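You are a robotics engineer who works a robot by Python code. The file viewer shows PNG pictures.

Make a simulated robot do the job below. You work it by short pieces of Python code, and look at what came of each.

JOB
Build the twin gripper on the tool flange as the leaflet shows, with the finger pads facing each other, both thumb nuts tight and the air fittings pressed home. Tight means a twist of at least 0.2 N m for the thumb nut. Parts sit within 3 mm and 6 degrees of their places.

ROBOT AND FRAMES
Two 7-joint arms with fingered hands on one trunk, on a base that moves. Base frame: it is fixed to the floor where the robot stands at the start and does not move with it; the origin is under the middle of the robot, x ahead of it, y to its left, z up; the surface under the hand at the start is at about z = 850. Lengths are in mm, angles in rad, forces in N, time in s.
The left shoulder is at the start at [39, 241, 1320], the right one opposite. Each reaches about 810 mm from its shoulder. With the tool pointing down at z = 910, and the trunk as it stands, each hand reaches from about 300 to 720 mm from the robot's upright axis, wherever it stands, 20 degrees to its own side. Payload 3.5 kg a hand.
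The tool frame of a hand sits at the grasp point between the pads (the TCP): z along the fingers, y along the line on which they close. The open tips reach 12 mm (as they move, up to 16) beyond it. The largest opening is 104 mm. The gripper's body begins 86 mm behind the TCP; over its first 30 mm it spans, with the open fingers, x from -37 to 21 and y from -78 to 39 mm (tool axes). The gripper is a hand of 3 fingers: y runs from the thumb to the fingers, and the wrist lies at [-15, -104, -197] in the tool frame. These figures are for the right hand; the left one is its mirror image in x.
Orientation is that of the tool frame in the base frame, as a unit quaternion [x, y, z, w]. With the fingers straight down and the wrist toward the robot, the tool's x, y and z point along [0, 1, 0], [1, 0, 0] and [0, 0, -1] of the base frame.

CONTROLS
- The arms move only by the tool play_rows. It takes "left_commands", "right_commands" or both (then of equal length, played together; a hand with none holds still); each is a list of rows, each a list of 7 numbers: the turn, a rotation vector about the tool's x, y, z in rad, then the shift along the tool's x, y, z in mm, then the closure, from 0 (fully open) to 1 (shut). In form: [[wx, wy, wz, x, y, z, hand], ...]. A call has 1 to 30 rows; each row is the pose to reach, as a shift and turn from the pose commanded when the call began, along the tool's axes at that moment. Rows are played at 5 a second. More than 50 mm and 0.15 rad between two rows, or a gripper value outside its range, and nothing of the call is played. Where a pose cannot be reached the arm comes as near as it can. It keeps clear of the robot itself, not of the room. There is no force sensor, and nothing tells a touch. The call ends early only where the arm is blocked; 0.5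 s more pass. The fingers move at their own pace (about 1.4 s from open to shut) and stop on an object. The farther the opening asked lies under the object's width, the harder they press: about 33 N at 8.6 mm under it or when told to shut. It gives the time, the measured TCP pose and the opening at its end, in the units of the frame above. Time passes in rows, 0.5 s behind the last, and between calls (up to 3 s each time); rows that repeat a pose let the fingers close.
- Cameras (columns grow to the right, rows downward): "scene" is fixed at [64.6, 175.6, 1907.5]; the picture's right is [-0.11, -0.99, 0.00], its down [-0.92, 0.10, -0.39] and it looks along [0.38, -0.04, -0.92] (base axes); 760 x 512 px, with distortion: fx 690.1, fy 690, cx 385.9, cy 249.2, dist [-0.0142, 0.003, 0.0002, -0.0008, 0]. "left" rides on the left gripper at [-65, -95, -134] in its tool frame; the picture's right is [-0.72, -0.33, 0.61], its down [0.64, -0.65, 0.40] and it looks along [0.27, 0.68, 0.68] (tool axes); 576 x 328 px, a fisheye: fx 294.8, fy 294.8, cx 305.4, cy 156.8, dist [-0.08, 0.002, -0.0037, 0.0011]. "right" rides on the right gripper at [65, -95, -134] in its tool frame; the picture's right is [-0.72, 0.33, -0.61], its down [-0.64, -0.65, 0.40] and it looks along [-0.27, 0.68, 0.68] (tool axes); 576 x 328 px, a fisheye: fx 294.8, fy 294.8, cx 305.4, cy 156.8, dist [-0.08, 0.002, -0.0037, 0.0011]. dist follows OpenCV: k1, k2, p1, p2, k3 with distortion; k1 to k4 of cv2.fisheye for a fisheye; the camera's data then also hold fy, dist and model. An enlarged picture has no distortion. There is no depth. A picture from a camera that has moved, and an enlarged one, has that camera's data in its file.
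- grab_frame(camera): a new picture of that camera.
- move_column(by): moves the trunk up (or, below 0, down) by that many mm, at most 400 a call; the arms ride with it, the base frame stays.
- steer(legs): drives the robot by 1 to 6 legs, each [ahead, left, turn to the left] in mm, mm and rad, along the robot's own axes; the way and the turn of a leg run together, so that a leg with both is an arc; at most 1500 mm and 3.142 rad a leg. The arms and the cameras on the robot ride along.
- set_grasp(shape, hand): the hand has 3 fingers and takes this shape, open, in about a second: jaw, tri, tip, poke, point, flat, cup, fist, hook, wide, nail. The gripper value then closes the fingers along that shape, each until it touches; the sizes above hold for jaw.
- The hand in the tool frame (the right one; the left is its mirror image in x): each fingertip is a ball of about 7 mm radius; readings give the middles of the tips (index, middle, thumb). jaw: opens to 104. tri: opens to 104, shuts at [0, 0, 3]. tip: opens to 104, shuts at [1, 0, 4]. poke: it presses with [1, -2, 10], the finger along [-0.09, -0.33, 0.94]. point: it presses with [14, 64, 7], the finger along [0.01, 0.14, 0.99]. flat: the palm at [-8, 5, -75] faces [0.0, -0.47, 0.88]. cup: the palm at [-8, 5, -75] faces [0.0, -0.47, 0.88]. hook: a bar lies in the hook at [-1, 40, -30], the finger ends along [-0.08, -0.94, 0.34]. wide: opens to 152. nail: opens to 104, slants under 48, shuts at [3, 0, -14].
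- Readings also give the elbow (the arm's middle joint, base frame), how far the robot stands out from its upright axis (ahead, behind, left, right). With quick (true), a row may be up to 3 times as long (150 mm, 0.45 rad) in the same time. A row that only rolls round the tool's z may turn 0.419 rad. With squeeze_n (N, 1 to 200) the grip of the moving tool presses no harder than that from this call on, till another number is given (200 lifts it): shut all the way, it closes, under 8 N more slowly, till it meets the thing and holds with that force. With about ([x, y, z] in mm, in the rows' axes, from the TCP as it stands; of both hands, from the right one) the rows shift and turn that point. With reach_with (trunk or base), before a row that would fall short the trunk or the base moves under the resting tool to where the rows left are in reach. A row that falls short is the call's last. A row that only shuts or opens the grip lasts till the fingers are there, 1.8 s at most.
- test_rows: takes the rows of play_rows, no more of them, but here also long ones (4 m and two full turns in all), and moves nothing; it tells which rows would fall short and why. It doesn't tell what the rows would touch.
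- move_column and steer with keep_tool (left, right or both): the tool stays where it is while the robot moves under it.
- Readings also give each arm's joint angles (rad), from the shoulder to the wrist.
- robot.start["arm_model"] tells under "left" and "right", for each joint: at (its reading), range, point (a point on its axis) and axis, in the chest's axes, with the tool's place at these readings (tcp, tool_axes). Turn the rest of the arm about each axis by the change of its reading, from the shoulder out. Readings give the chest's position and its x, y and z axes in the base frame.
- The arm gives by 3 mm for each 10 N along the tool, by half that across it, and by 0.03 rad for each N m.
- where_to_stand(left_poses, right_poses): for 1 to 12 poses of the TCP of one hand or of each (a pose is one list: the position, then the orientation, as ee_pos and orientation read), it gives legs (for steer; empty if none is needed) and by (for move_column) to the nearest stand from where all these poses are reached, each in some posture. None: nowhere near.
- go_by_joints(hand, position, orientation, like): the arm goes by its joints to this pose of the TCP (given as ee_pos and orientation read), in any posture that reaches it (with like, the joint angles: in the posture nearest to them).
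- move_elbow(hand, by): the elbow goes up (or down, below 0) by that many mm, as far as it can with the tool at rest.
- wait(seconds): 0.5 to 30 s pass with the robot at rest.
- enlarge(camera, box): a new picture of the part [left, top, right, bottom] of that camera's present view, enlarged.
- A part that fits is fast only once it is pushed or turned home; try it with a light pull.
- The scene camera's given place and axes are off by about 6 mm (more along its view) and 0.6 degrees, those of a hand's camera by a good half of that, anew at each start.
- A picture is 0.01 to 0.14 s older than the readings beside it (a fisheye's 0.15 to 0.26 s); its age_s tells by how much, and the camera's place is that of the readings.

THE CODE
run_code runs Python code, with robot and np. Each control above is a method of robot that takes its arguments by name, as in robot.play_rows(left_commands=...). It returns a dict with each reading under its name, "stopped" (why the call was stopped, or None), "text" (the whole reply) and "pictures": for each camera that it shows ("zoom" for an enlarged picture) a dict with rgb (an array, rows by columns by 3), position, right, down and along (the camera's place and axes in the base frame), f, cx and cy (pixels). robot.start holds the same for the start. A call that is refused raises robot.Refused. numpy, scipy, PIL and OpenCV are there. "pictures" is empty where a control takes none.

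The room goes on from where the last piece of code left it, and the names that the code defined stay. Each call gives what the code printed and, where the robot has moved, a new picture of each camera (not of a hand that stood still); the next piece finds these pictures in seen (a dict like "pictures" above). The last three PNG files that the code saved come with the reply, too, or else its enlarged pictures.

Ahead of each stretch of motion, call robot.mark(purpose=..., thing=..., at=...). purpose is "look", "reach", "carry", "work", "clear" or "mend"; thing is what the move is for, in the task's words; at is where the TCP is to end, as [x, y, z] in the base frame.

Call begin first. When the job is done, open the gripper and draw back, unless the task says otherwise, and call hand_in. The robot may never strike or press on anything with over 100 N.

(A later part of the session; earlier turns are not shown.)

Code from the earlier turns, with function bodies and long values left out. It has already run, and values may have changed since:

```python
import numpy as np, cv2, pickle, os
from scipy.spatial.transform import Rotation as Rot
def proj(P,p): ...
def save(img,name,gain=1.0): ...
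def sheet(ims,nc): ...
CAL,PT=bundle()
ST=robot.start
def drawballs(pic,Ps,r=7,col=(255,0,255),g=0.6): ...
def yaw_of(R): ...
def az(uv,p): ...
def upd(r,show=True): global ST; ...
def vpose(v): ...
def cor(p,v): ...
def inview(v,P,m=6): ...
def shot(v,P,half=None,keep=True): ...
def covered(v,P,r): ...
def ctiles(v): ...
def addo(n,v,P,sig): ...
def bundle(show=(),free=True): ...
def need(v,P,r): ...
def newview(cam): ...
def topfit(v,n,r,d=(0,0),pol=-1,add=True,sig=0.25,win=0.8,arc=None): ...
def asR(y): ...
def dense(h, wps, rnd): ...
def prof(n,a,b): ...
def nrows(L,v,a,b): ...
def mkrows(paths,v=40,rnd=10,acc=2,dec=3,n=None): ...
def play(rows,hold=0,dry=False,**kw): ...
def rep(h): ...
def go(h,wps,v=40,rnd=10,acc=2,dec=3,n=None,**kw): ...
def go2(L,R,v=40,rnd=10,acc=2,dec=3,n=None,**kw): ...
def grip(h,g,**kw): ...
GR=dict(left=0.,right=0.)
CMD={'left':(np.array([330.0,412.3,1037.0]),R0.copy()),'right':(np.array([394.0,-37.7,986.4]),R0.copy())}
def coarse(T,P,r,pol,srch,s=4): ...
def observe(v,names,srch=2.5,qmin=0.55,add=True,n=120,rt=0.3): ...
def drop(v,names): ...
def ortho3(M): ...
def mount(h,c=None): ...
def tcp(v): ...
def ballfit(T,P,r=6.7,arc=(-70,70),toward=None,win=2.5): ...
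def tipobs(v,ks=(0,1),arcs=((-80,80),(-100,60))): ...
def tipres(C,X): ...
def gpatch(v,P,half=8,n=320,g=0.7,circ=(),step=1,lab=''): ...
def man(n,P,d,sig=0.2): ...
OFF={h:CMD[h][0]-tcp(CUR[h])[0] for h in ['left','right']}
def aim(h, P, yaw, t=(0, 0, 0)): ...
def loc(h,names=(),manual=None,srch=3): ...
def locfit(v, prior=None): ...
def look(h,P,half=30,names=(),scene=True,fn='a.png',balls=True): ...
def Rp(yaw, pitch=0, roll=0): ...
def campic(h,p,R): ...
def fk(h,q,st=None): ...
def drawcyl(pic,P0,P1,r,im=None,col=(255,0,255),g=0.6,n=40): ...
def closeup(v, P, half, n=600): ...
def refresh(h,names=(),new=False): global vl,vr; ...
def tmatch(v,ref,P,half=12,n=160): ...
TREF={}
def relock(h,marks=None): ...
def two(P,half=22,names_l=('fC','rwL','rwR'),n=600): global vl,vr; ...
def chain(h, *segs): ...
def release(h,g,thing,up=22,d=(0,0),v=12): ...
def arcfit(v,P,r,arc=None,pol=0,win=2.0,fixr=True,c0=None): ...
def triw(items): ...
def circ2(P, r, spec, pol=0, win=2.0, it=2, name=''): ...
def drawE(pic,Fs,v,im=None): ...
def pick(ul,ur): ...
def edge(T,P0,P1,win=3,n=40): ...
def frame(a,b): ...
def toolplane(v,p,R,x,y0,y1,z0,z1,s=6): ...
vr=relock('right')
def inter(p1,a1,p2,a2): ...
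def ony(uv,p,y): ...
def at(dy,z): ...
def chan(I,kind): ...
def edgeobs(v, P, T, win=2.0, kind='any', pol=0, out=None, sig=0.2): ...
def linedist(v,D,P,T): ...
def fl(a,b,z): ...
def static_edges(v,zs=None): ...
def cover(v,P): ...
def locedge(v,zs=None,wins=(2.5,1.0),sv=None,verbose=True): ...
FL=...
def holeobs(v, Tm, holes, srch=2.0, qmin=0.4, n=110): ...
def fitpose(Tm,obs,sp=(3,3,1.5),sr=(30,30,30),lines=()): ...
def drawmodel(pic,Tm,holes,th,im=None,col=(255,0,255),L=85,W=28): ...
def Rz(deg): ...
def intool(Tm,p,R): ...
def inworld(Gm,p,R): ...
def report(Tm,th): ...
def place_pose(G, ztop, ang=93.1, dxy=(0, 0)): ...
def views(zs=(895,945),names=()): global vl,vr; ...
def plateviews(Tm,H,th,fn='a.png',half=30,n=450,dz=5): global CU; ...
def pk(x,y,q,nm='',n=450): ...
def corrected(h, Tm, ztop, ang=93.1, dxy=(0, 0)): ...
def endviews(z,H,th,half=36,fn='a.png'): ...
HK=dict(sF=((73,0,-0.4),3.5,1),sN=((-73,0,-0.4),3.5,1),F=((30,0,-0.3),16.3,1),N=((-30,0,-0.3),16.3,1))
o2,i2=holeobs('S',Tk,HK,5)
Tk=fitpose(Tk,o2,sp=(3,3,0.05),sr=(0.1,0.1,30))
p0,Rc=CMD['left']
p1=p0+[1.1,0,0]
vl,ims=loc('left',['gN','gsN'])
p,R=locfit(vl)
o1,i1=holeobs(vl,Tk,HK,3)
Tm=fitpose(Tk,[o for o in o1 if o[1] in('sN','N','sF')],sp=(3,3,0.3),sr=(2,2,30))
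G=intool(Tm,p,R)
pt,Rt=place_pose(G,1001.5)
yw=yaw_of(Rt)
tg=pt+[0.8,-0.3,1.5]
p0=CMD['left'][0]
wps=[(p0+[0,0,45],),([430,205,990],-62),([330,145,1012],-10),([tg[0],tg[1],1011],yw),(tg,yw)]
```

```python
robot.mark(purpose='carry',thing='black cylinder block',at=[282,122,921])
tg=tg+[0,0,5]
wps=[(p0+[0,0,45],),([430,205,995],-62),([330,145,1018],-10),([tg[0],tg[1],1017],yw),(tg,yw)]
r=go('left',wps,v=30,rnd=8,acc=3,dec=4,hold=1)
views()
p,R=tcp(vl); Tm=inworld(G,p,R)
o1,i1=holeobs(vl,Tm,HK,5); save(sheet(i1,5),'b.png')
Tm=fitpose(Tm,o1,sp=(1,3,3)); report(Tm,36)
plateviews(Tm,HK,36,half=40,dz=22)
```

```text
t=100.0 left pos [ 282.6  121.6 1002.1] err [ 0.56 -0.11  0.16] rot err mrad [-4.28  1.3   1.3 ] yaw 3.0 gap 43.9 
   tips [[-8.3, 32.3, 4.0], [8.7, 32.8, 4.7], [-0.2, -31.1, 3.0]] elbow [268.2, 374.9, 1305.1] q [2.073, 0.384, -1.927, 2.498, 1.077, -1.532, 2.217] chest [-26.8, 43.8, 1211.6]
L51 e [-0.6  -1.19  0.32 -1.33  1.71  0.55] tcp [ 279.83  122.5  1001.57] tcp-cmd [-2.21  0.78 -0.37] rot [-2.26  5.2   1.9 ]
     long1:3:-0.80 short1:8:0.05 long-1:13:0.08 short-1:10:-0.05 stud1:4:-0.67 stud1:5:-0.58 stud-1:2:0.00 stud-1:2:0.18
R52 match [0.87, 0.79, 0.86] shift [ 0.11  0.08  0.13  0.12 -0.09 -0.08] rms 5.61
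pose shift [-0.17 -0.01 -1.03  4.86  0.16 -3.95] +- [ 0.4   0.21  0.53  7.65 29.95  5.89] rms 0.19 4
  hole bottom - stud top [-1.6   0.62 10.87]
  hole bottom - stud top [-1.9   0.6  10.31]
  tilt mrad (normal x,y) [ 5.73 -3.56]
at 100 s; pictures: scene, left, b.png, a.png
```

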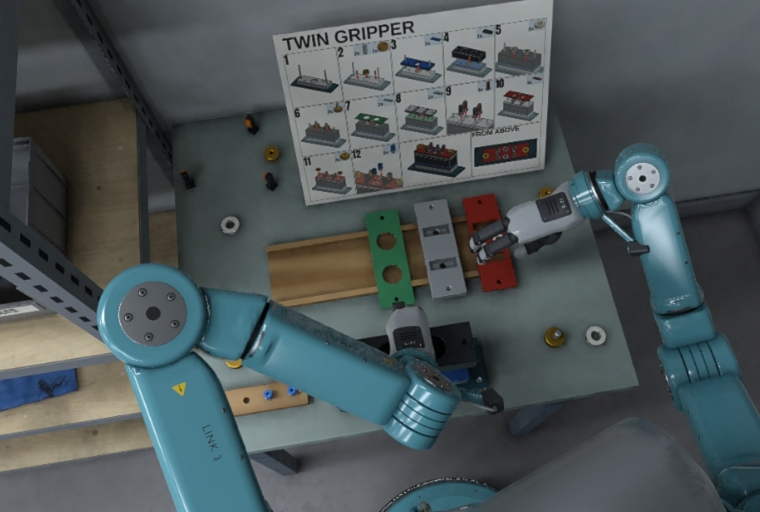

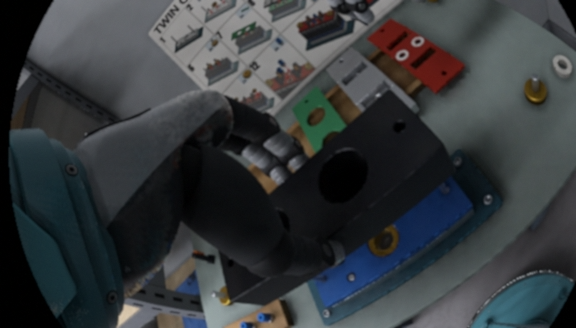

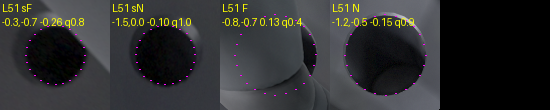

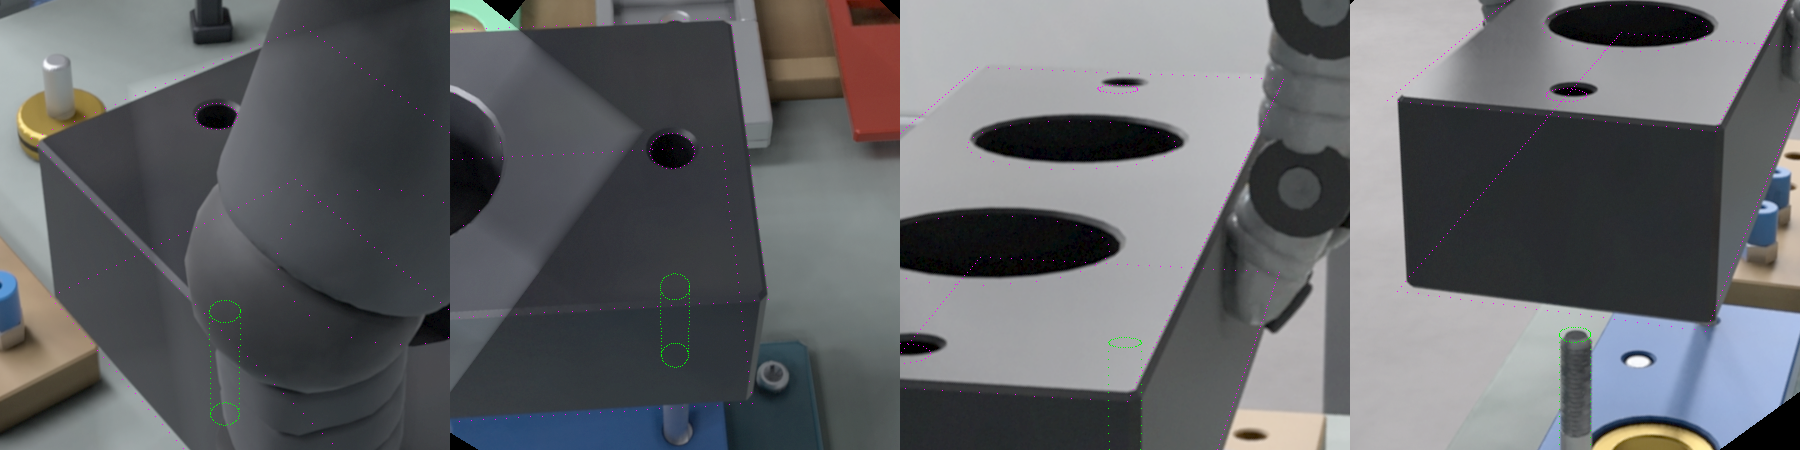

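```python
obs=[pk(1124,82,(73,0,0)),pk(1573,89,(-73,0,0)),pk(1079,138,(30,0,0)),pk(1631,24,(-30,0,0)),pk(1399,98,(-84.6,28,-0.7)),pk(1724,127,(-84.6,-27.7,-0.5)),pk(1408,282,(-84.6,28,-35.3)),pk(1718,321,(-84.6,-27.7,-35.3))]
Tm=fitpose(Tm,obs+[o for o in o1 if o[1]!='F'],sp=(5,5,5),sr=(50,50,50)); report(Tm,36)
plateviews(Tm,HK,36,half=40,dz=22)
TREF['right']=('R20',[PT['scr4'],PT['scr3'],fl(-114,-39,853),fl(-114,39,853)]); print([covered('R20',P,12) for P in TREF['right'][1]])
```

```text
pose shift [ 1.15  0.16  0.69 -3.57 -6.36  5.8 ] +- [0.14 0.2  0.16 2.13 4.7  2.1 ] rms 1.00 11
  hole bottom - stud top [-0.65  0.63 11.28]
  hole bottom - stud top [-0.1   0.66 11.29]
  tilt mrad (normal x,y) [-0.62  0.03]
[True, True, True, False]
at 100 s; pictures: a.png
```

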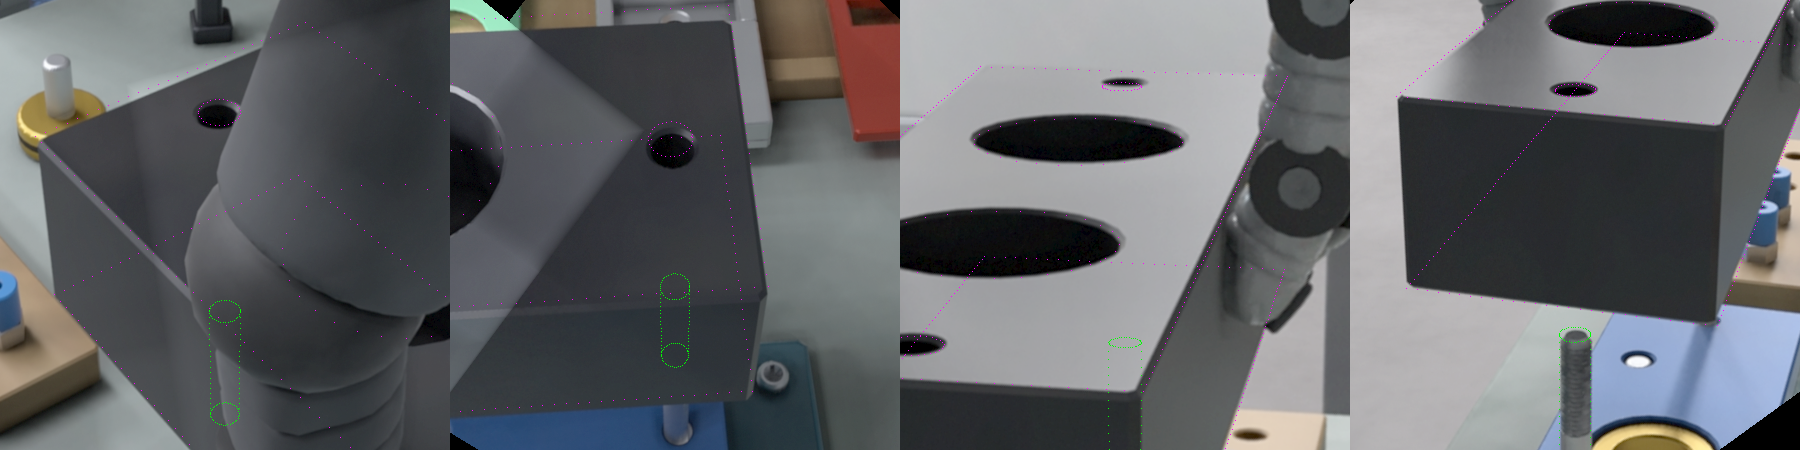

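```python
TREF['right']=('R20',TREF['right'][1][:3])
p1,R1=corrected('left',Tm,1001.0); print(p1-CMD['left'][0],Rot.from_matrix(R1@CMD['left'][1].T).as_rotvec()*1000)
r=go('left',[(p1,R1),(p1+[0,0,-19],R1)],v=4,rnd=1,hold=1)
views(zs=(895,935))
T2=(np.array([*FL['c'],982.0]),Rz(93.1)); plateviews(T2,HK,36,half=40,dz=5)
```

```text
[ 0.39 -0.64 -6.28] [ 0.03  0.62 -3.77]
t=102.4 left pos [283.5 122.1 976.4] err [ 1.07  1.03 -0.26] rot err mrad [-4.31  0.69  5.07] yaw 2.8 gap 43.9 
   tips [[-8.3, 32.3, 4.0], [8.7, 32.8, 4.7], [1.1, -31.8, 3.3]] elbow [275.6, 367.2, 1286.4] q [2.014, 0.36, -1.99, 2.482, 0.984, -1.531, 2.25] chest [-26.8, 43.9, 1211.1]
L53 e [-0.25 -1.09 -0.7  -1.94  1.26  0.77] tcp [281.33 121.38 975.18] tcp-cmd [-1.11  0.31 -1.48] rot [-1.95  4.57  5.01]
     long1:8:-0.10 short1:6:0.00 long-1:12:0.07 short-1:10:0.01 stud1:2:-0.52 stud1:3:-0.25
R54 match [0.88, 0.8, 0.94] shift [-0.03 -0.02  0.15  0.11 -0.33  0.58] rms 0.56
at 102 s; pictures: scene, left, a.png
```

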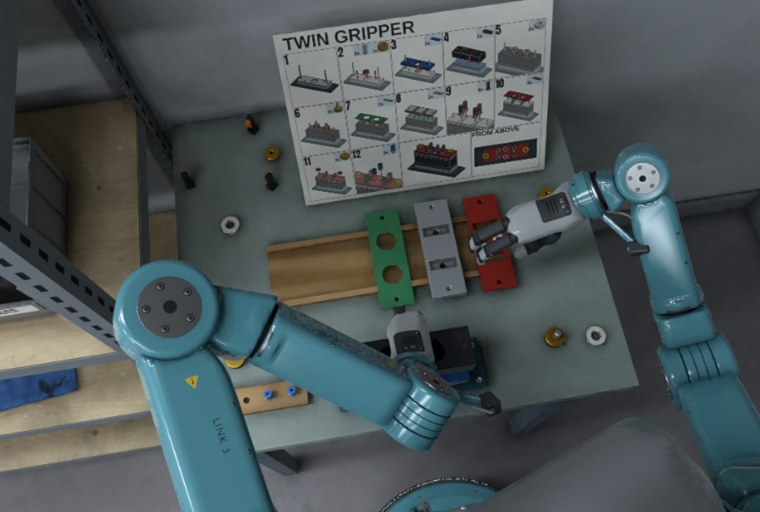

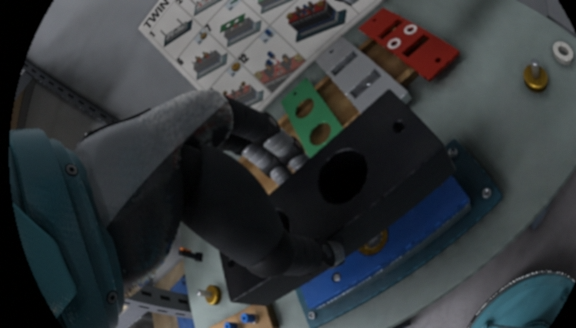

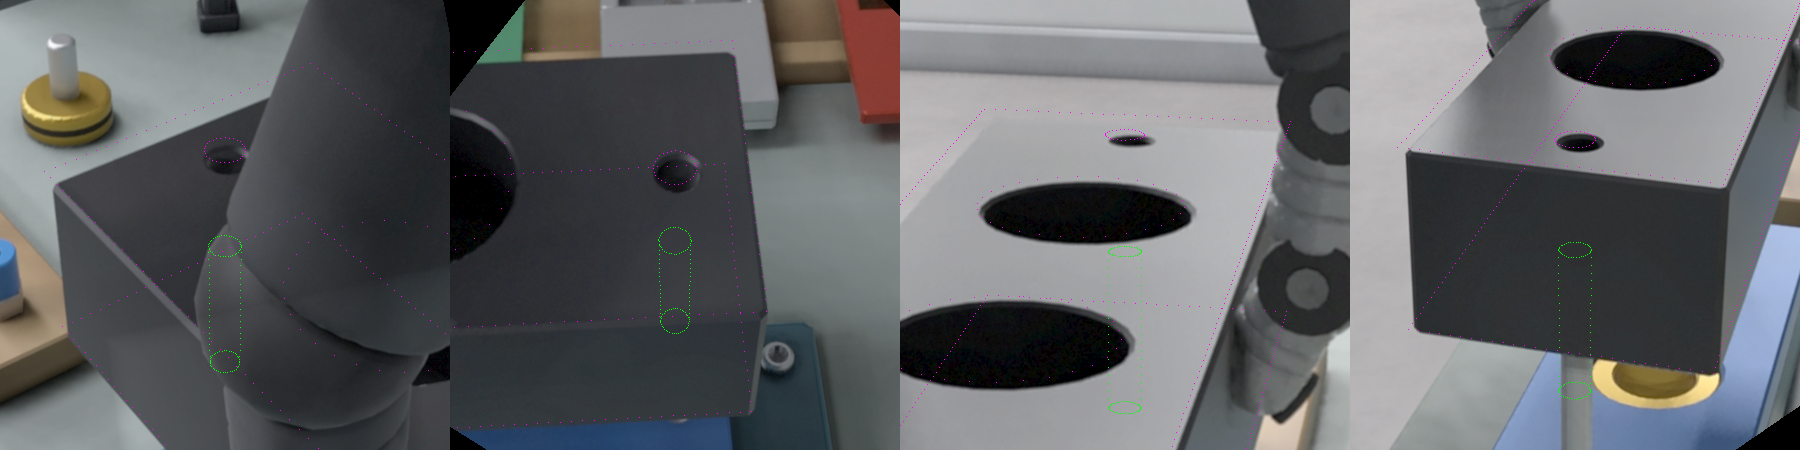

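```python
p0,Rc=CMD['left']; c=p0+[-0.5,0,0]
r=go('left',[(c+[0,0,-8],),(c+[0,0,-55.5],)],v=10,rnd=2,dec=4,hold=1)
views(zs=(932,950)); endviews(926.2,HK,36,half=42)
```

```text
t=104.5 left pos [283.1 121.2 921.5] err [1.17 0.13 0.34] rot err mrad [-2.86 -0.69  2.24] yaw 2.8 gap 43.1 
   tips [[-8.9, 33.6, 4.0], [8.7, 32.8, 4.7], [-0.7, -32.1, 3.4]] elbow [287.0, 352.2, 1254.7] q [1.902, 0.298, -2.14, 2.435, 0.791, -1.517, 2.335] chest [-27.1, 43.9, 1211.4]
L55 e [-0.09  0.75 -0.32 -1.35 -1.17  2.38] tcp [281.42 121.74 921.55] tcp-cmd [-0.51  0.67  0.39] rot [-2.12 -0.77  3.27]
     long1:3:0.23 short1:3:-0.45 long-1:11:-0.10 short-1:10:-0.06 stud1:10:0.24 stud1:10:-0.06 stud-1:10:0.15 stud-1:10:-0.05
R56 match [0.88, 0.82, 0.93] shift [-0.29 -0.07 -0.03 -0.07 -0.01  0.51] rms 0.29
at 104 s; pictures: scene, left, a.png
```

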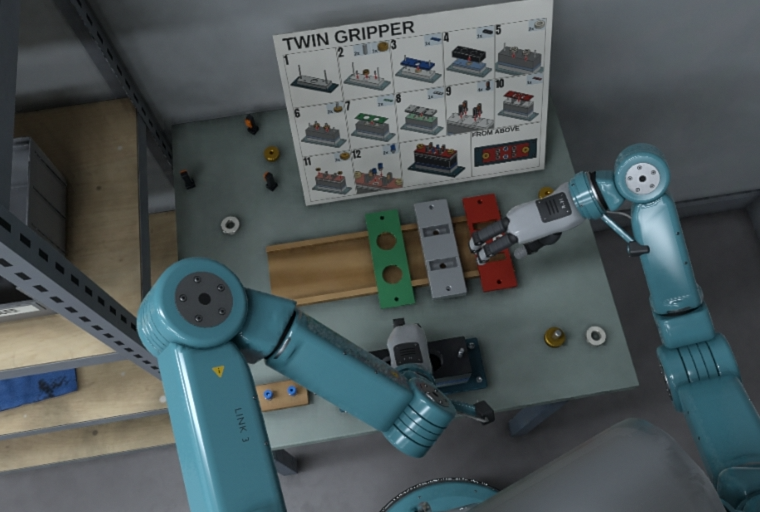

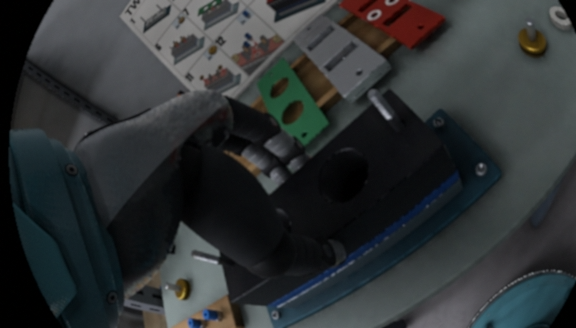

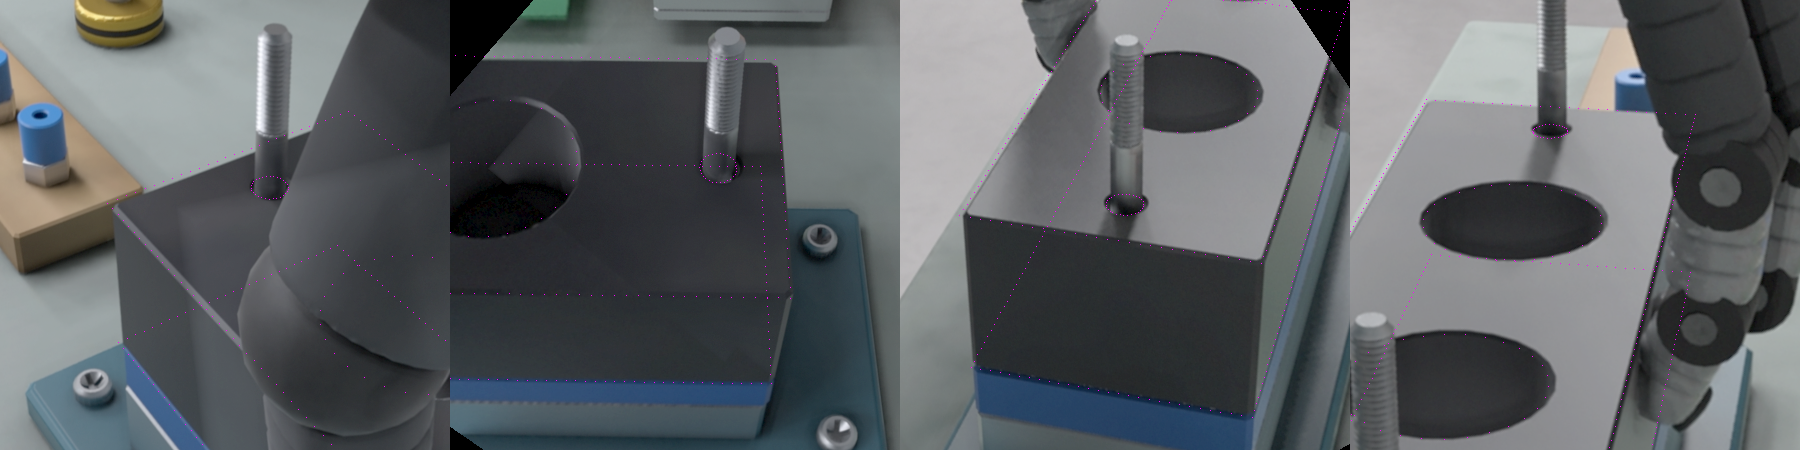

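```python
release('left',0.3,'black cylinder block',34,v=16)
robot.mark(purpose='reach',thing='first white bumper ring',at=[570,393,861])
RL=PT['ringL']; Rr=Rp(0,-2.0); print(RL,Rr[:,1])
OFF['left']=np.array([0.9,-0.6,0.6])
tg=aim('left',[RL[0],RL[1],880],Rr,(0,0.8,0))
r=go('left',[([345,135,975],0,0.4),([480,310,945],0,0.55),(tg+[-5,-5,22],Rr,0.58),(tg,Rr,0.58)],v=42,rnd=10,dec=4,hold=1)
vl,ims=loc('left',['ringL','nutL']); p,R=locfit(vl)
c=closeup(vl,RL,36); tp=p+np.array(ST['left_fingertips'])@R.T
F1=arcfit(vl,RL*[1,1,0]+[0,0,858.4],15.2,(120,260),win=1.5,fixr=False); F2=arcfit(vl,RL*[1,1,0]+[0,0,850.5],15.6,(0,85),win=1.5); print(F1['c'],F1['r'],F1['q'],F2['c'],F2['q'])
save(sheet([drawcyl(c,RL*[1,1,0]+[0,0,858.4],RL*[1,1,0]+[0,0,850],15.6,drawballs(c,tp),n=80),sheet(ims,1)],2),'a.png')
```

```text
t=106.8 left pos [281.8 121.6 955.6] err [-0.13  0.53  0.44] rot err mrad [-2.93  2.14  2.24] yaw 2.8 gap 75.0 
   tips [[-8.0, 44.2, 5.1], [9.6, 43.7, 4.2], [-0.6, -45.3, 3.0]] elbow [279.5, 361.2, 1277.1] q [1.972, 0.335, -2.051, 2.47, 0.906, -1.525, 2.286] chest [-27.3, 43.8, 1211.4]
[570.26 393.36 857.39] [ 1.    0.   -0.03]
t=110.2 left pos [572.2 393.8 880.7] err [1.84 1.04 0.07] rot err mrad [-4.29 -2.38 -2.75] yaw 0.0 gap 44.0 
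   tips [[-9.4, 29.6, 3.6], [9.2, 28.6, 4.0], [0.1, -29.4, 2.3]] elbow [231.3, 472.7, 1204.7] q [1.742, 0.752, -2.143, 1.194, 1.419, -0.545, 0.658] chest [-27.0, 44.6, 1209.9]
L57 2 pts rms 0.31 e [ 0.43  0.51 -0.31  0.38  0.    0.89] tcp [570.78 394.42 880.34] tcp-cmd [ 0.42  1.66 -0.29] rot [-0.11  1.1  -1.94]
[569.5 392.9 858.4] 15.509861647973809 0.95 [569.88 393.3  850.5 ] 1.0
at 110 s; pictures: scene, left, a.png
```

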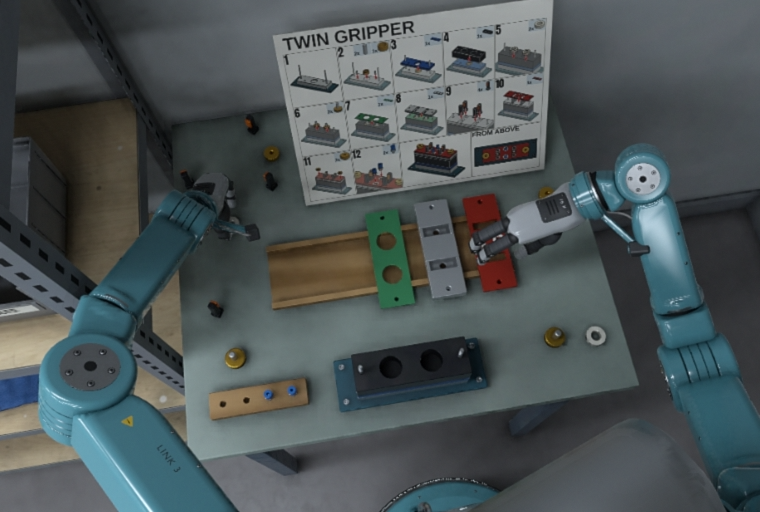

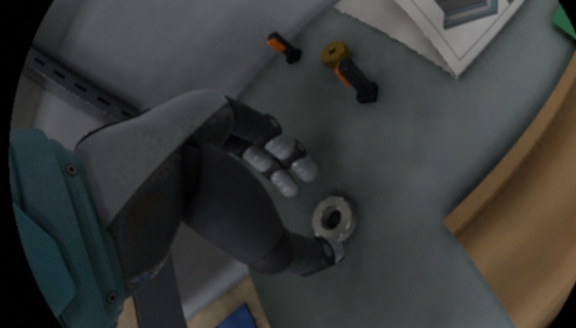

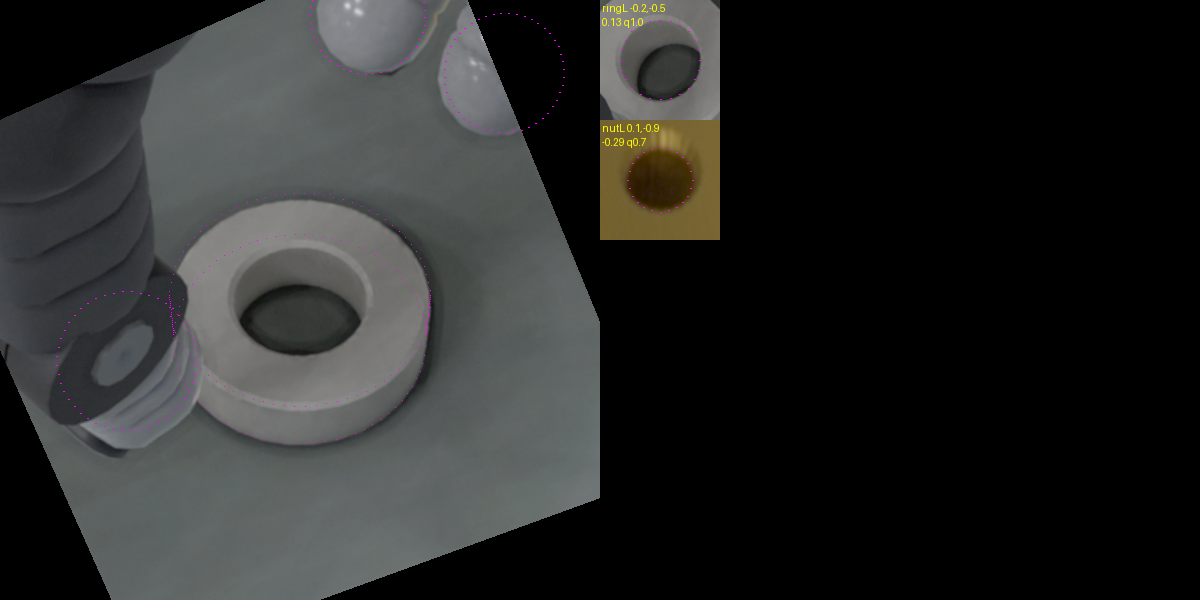

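```python
OFF['left']=CMD['left'][0]-p; tg=aim('left',[570.0,393.2,861.2],0,(0,0.8,0)); print(tg)
r=go('left',[([tg[0],tg[1],870],0,0.62),(tg,0,0.63)],v=6,rnd=2)
r=grip('left',1.0,squeeze_n=3,hold=2)
vl,ims=loc('left',['nutL']); p,R=locfit(vl)
c=closeup(vl,RL,32); tp=p+np.array(ST['left_fingertips'])@R.T
save(sheet([drawcyl(c,[570,393.2,857.7],[570,393.2,850.5],15.6,drawballs(c,tp),n=80)],1),'a.png')
```

```text
[568.78 391.54 861.49]
t=111.8 left pos [567.4 391.1 862.3] err [-1.38 -0.44  0.81] rot err mrad [ 4.24 -1.41 -1.41] yaw 0.0 gap 39.0 
   tips [[-8.4, 25.8, 3.4], [8.4, 25.4, 4.3], [-0.1, -26.7, 3.6]] elbow [230.8, 474.7, 1194.8] q [1.71, 0.754, -2.159, 1.222, 1.274, -0.487, 0.799] chest [-26.8, 44.8, 1209.9]
t=113.2 left pos [567.1 391.6 862.3] err [-1.68  0.06  0.81] rot err mrad [ 2.83  0.   -1.41] yaw 0.0 gap 25.4 
   tips [[-8.9, 16.2, 4.4], [8.9, 17.7, 4.2], [-0.6, -23.0, 2.9]] elbow [230.7, 478.4, 1196.8] q [1.709, 0.756, -2.159, 1.222, 1.278, -0.489, 0.794] chest [-26.9, 44.7, 1209.9]
L58 0 pts rms nan e [0. 0. 0. 0. 0. 0.] tcp [568.1  392.14 861.86] tcp-cmd [-0.68  0.6   0.37] rot [ 1.37  2.44 -0.46]
at 113 s; pictures: scene, left, a.png
```

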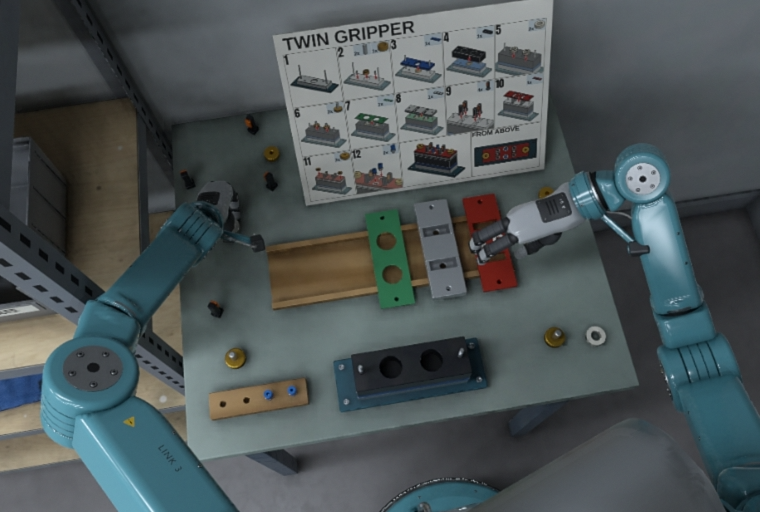

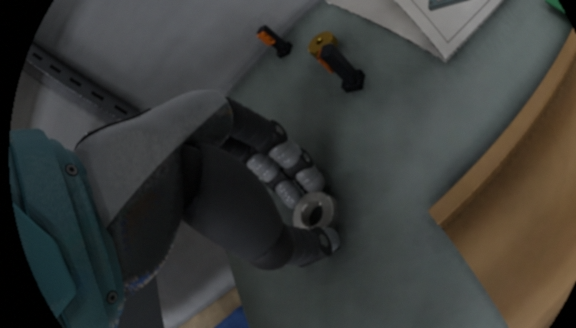

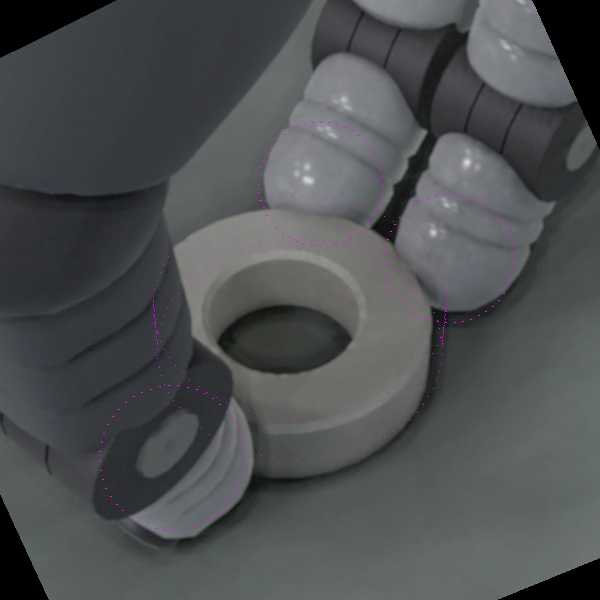

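```python
def ringpose(v,h,c0=(0,-1,3.6),ri=8.4,ro=15.6,th=7.2,arcs=((-60,200),(120,250),(10,80)),show=None):
    # circles in the tool frame: inner top rim, outer top rim, outer bottom rim
    p,R=tcp(v); P=p+R@np.array(c0,float); need(v,P,20); T=ctiles(v); sg=1 if h=='left' else -1
    arcs=[tuple(sorted((sg*a[0],sg*a[1]))) for a in arcs]
    c=coarse(T,P,ri-0.4,1,4); F0=arcfit(v,P,ri-0.4,None,1,1.0,False,c)
    F2=arcfit(v,P-[0,0,th],ro,arcs[2],0,1.5,True,F0['c'])
    print('inner',R.T@(F0['c']-p),'r %.2f q %.2f'%(F0['r'],F0['q']),'bottom',R.T@(F2['c']-p),'q %.2f'%F2['q'])
    return F0,F2
ringpose(vl,'left')
robot.mark(purpose='carry',thing='first white bumper ring',at=[281,152,938])
p0=CMD['left'][0]
r=go('left',[(p0+[0,0,18],)],v=8,dec=1.5,hold=1)
vl,ims=loc('left',[]); F0,F2=ringpose(vl,'left'); p,R=tcp(vl)
c=closeup(vl,p,32); tp=p+np.array(ST['left_fingertips'])@R.T
save(drawE(c,[{vl:F0},{vl:F2}],vl,drawballs(c,tp)),'a.png')
```

```text
inner [ 1.08 -1.14  3.6 ] r 7.95 q 0.92 bottom [ 1.1  -1.31 10.8 ] q 1.00
t=114.3 left pos [569.2 392.1 878.4] err [ 0.42  0.56 -1.09] rot err mrad [ 2.83  0.   -1.41] yaw 0.0 gap 25.3 
   tips [[-8.9, 16.2, 4.4], [8.9, 17.7, 4.2], [-0.6, -23.0, 2.9]] elbow [227.8, 478.8, 1203.3] q [1.744, 0.773, -2.147, 1.251, 1.292, -0.524, 0.775] chest [-26.7, 44.8, 1209.8]
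inner [ 0.96 -1.64  3.61] r 8.03 q 0.78 bottom [ 0.95 -1.85 10.81] q 1.00
at 114 s; pictures: scene, left, a.png
```

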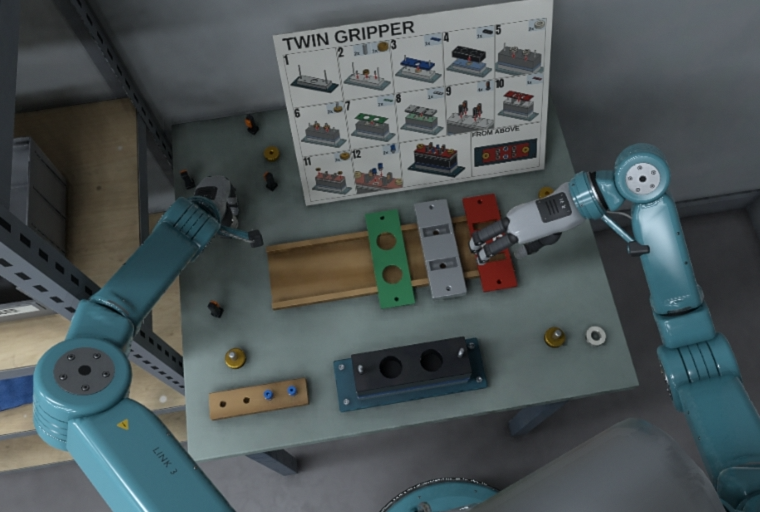

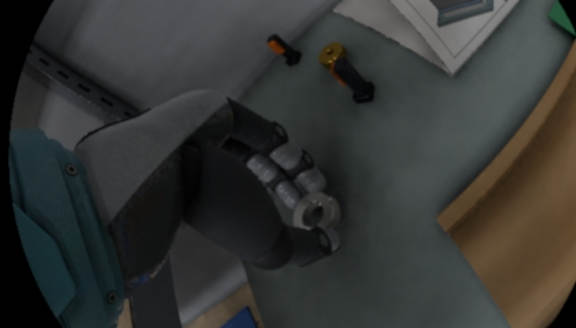

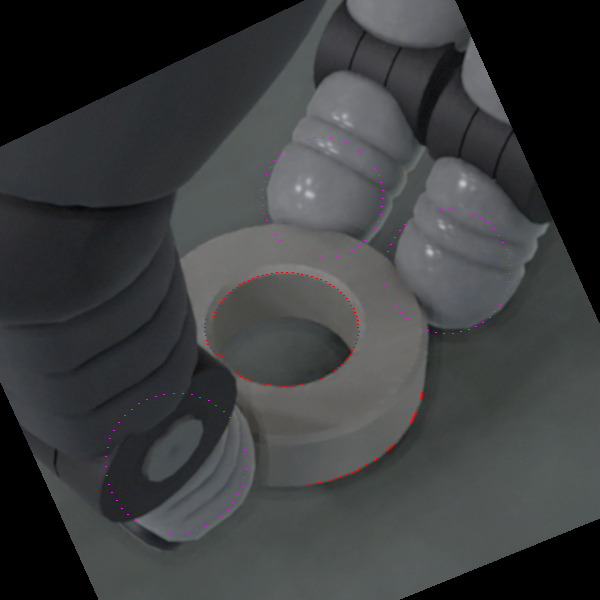

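```python
BL=fl(30.,0.,926.2); BR=fl(-30.,0.,926.2); print(BL,BR)
OFF['left']=np.array([1.0,-0.4,0.6]); yw=-48
tg=aim('left',BL+[0,0,15.5],yw,(1.0,-1.6,0)); print(tg)
r=go('left',[([545,370,915],-5),([370,165,975],-42),([300,143,972],-55),(tg+[0,0,12],yw-3),(tg,yw)],v=45,rnd=9,acc=2,dec=4,hold=1)
views(zs=(930,950))
F0,F2=ringpose(vl,'left',c0=(1,-1.6,3.6)); p,R=tcp(vl)
cl,cr=closeup(vl,BL+[0,0,6],30),closeup(vr,BL+[0,0,6],30)
top=F0['c']
save(sheet([drawcyl(c,BL,BL,16.6,drawcyl(c,top,top-[0,0,7.2],15.6,n=80),(0,255,0),n=80) for c in (cl,cr)],2),'a.png'); print(top-BL,cl['right'],cr['right'])
```

```text
[280.78 151.76 926.2 ] [284.02  91.84 926.2 ]
[282.11 149.5  942.3 ]
t=117.4 left pos [282.4 148.7 942. ] err [ 0.29 -0.8  -0.3 ] rot err mrad [-1.43  3.74  1.6 ] yaw -48.0 gap 21.7 
   tips [[-8.9, 16.2, 4.4], [8.9, 17.7, 4.2], [-1.3, -21.6, 3.2]] elbow [206.2, 503.7, 1228.7] q [1.869, 0.874, -2.065, 2.477, 0.764, -0.859, 1.072] chest [-25.6, 45.7, 1208.5]
L60 e [-1.02 -0.36 -1.28  1.35  0.31 -2.61] tcp [281.21 149.35 941.32] tcp-cmd [-0.89 -0.15 -0.98] rot [ 1.47  4.9  -1.64]
     long1:5:0.38 long-1:12:-0.04 short-1:4:0.72 stud1:10:0.10 stud1:10:-0.02 stud-1:10:-0.01 stud-1:10:-0.13
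R61 match [0.9, 0.81, 0.92] shift [ 0.31 -0.09 -0.1  -0.17 -0.55  0.09] rms 0.43
inner [ 0.65 -2.35  3.6 ] r 8.29 q 0.58 bottom [ 0.55 -2.53 10.81] q 0.88
[-0.67 -0.22 11.53] [-0.23 -0.97  0.  ] [ 0.97  0.24 -0.  ]
at 117 s; pictures: scene, left, a.png
```

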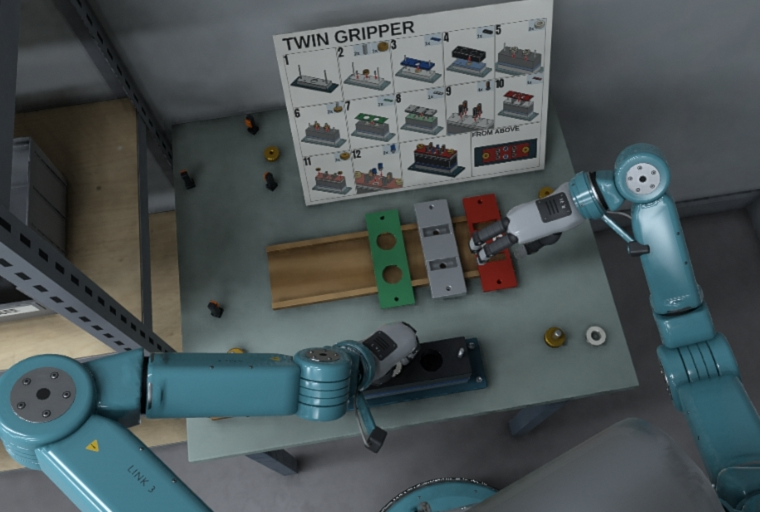

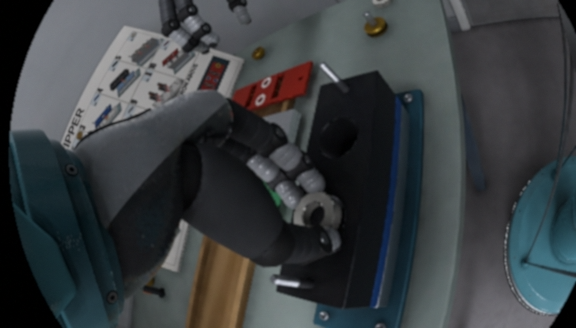

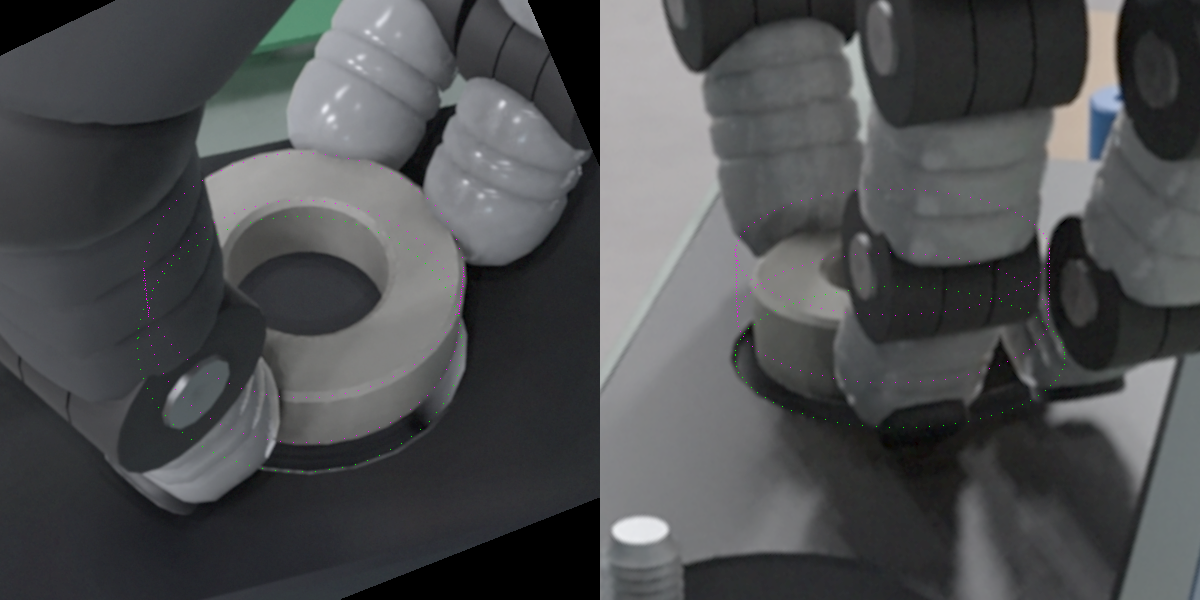

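```python
p0,Rc=CMD['left']; c=p0+[-1.15,0.6,0]
r=play({'left':[(c+[0,0,-1],Rc,1.0),(c+[0,0,-2.6],Rc,1.0),(c+[0,0,-3.5],Rc,1.0)]})
release('left',0.6,'first white bumper ring',30,v=14)
views(zs=(930,950))
cl,cr=closeup(vl,BL+[0,0,-6],32),closeup(vr,BL+[0,0,0],30); newview('scene'); cs=closeup('S',BL,32)
save(sheet([drawcyl(c,BL,BL,16.6,None,(0,255,0),n=80,g=0.5) for c in (cl,cr,cs)],3),'a.png')
```

```text
t=118.0 left pos [281.2 150.9 939.6] err [0.24 0.8  0.8 ] rot err mrad [-1.43  3.73 -0.99] yaw -48.0 gap 21.6 
   tips [[-8.9, 16.2, 4.4], [8.9, 17.7, 4.2], [-1.3, -21.6, 3.2]] elbow [207.0, 503.1, 1229.1] q [1.861, 0.878, -2.066, 2.478, 0.754, -0.857, 1.073] chest [-25.8, 45.6, 1208.5]
t=120.4 left pos [281.3 151.2 968.8] err [ 0.34  1.1  -0.  ] rot err mrad [ 1.15  2.58 -0.99] yaw -48.0 gap 41.4 
   tips [[-8.0, 27.7, 4.3], [8.9, 28.0, 3.3], [-0.4, -29.6, 3.2]] elbow [196.8, 503.2, 1243.6] q [1.95, 0.899, -2.033, 2.508, 0.888, -0.871, 1.031] chest [-25.6, 45.8, 1208.4]
L62 e [ 0.24 -1.36 -3.28  0.71  1.26  2.05] tcp [279.63 151.21 965.54] tcp-cmd [-1.32  1.12 -3.26] rot [2.86 4.44 1.6 ]
     long1:4:0.47 short1:1:-0.28 long-1:12:-0.13 short-1:6:0.15 stud1:10:0.08 stud1:10:-0.06 stud-1:10:-0.02 stud-1:10:-0.10
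R63 match [0.89, 0.82, 0.93] shift [-0.05  0.01  0.1   0.08 -0.04  0.2 ] rms 0.42
at 120 s; pictures: scene, left, a.png
```

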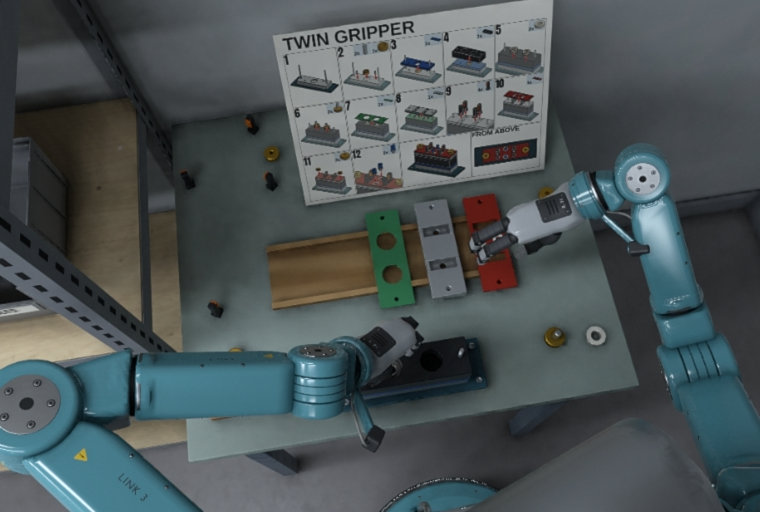

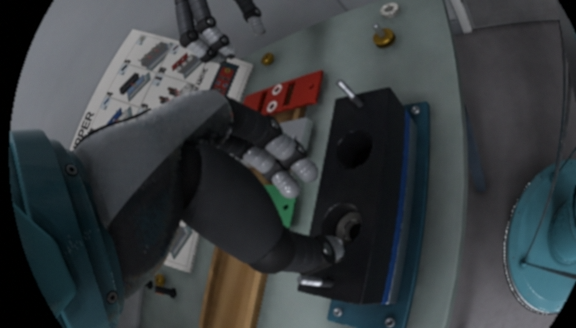

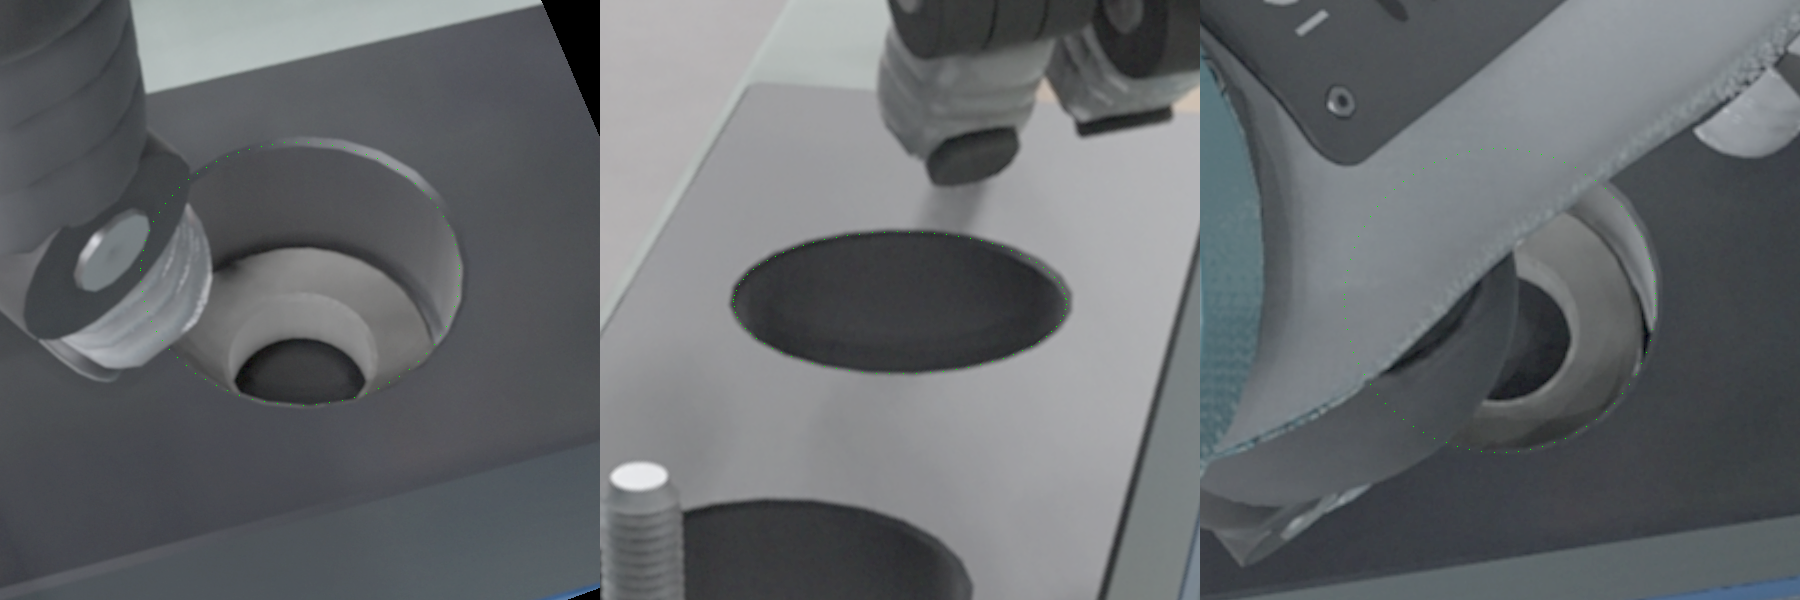

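```python
# depth of the ring's top in the bore, from the left view
for zz in [904,906,908,910]:
    F=arcfit(vl,BL*[1,1,0]+[0,0,zz],8.5,(110,250),0,2.5,False); print(zz,F['c']-BL,round(F['r'],2),round(F['q'],2))
RR=PT['ringR']; print(RR,PT['pistRt'])
robot.mark(purpose='reach',thing='second white bumper ring',at=[309,-181,861])
upd(robot.set_grasp(shape='tri',hand='right'),False); GR['right']=0
Lpark=([345,300,978],Rp(-60,25),0.75)
print(proj([BR,BR+[0,0,60],fl(-73,0,960),fl(73,0,960),PT['scr1'],PT['scr2']],campic('left',Lpark[0],Lpark[1])).round())
OFF['right']=np.array([0,0,0.5])
tg=aim('right',[RR[0],RR[1],880],30,(0,0.8,0))
r=go2([([300,160,990],-55),([335,240,990],Rp(-60,15)),Lpark],[([360,-130,965],Rp(60,8),0.4),(tg+[0,0,22],30,0.58),(tg,30,0.58)],v=42,rnd=10,dec=4,hold=1)
vr,ims=loc('right',['ringR','nutR','rsN','rwL','rwR']); p,R=locfit(vr)
c=closeup(vr,RR,36); tp=p+np.array(ST['right_fingertips'])@R.T
vl,_=loc('left',[]); locedge(vl,(930,950))
save(sheet([drawcyl(c,RR*[1,1,0]+[0,0,857.7],RR*[1,1,0]+[0,0,850.5],15.6,drawballs(c,tp),n=80),sheet(ims,2),drawcyl(closeup(vl,BR,40),BR,BR,16.6)],3),'a.png')
```

```text
904 [ -2.03   0.54 -22.2 ] 7.72 1.0
906 [  2.47  -1.1  -20.2 ] 7.79 0.72
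908 [  1.24  -0.79 -18.2 ] 7.73 0.68
910 [  0.03  -0.5  -16.2 ] 7.63 0.73
[ 309.65 -178.4   857.41] [ 316.02 -113.99  880.26]
[[437.  70.]
 [405.  28.]
 [418.  35.]
 [425.  91.]
 [453. 204.]
 [504. 183.]]
t=125.4 left pos [345.7 299.2 978.4] err [ 0.7 -0.8  0.4] rot err mrad [3.73 1.63 2.72] yaw -60.0 gap 26.9 
   tips [[-7.7, 19.8, 4.2], [8.4, 19.8, 3.4], [0.1, -20.9, 2.6]] elbow [35.0, 586.6, 1202.8] q [1.864, 1.522, -2.091, 2.098, 2.459, -0.449, -1.237] chest [-25.4, 45.5, 1211.4]
t=125.4 right pos [ 309.  -180.   879.8] err [ 0.05 -1.2  -0.7 ] rot err mrad [ 0.    0.   -0.03] yaw 30.0 gap 56.3 
   tips [[8.5, 46.9, 4.6], [-9.9, 28.8, 4.0], [0.5, -30.3, 3.7]] elbow [-1.2, -332.2, 940.1] q [0.037, 0.478, -0.026, 2.37, 0.641, -1.527, -0.073] chest [-25.4, 45.5, 1211.4]
R64 4 pts rms 0.32 e [-0.53  0.35 -0.18  0.72  0.64 -0.11] tcp [ 309.09 -180.38  879.07] tcp-cmd [ 0.14 -1.58 -1.43] rot [-3.45  0.63 -1.54]
L65 e [-1.1  -0.34 -0.01 -0.76  4.11  2.35] tcp [344.16 300.06 977.17] tcp-cmd [-0.84  0.06 -0.83] rot [4.69 5.51 5.09]
     long1:7:0.05 short1:10:-0.04 long-1:14:0.07 stud1:10:-0.00 stud1:10:-0.00 stud-1:10:0.20 stud-1:10:0.00
at 126 s; pictures: scene, right, left, a.png
```

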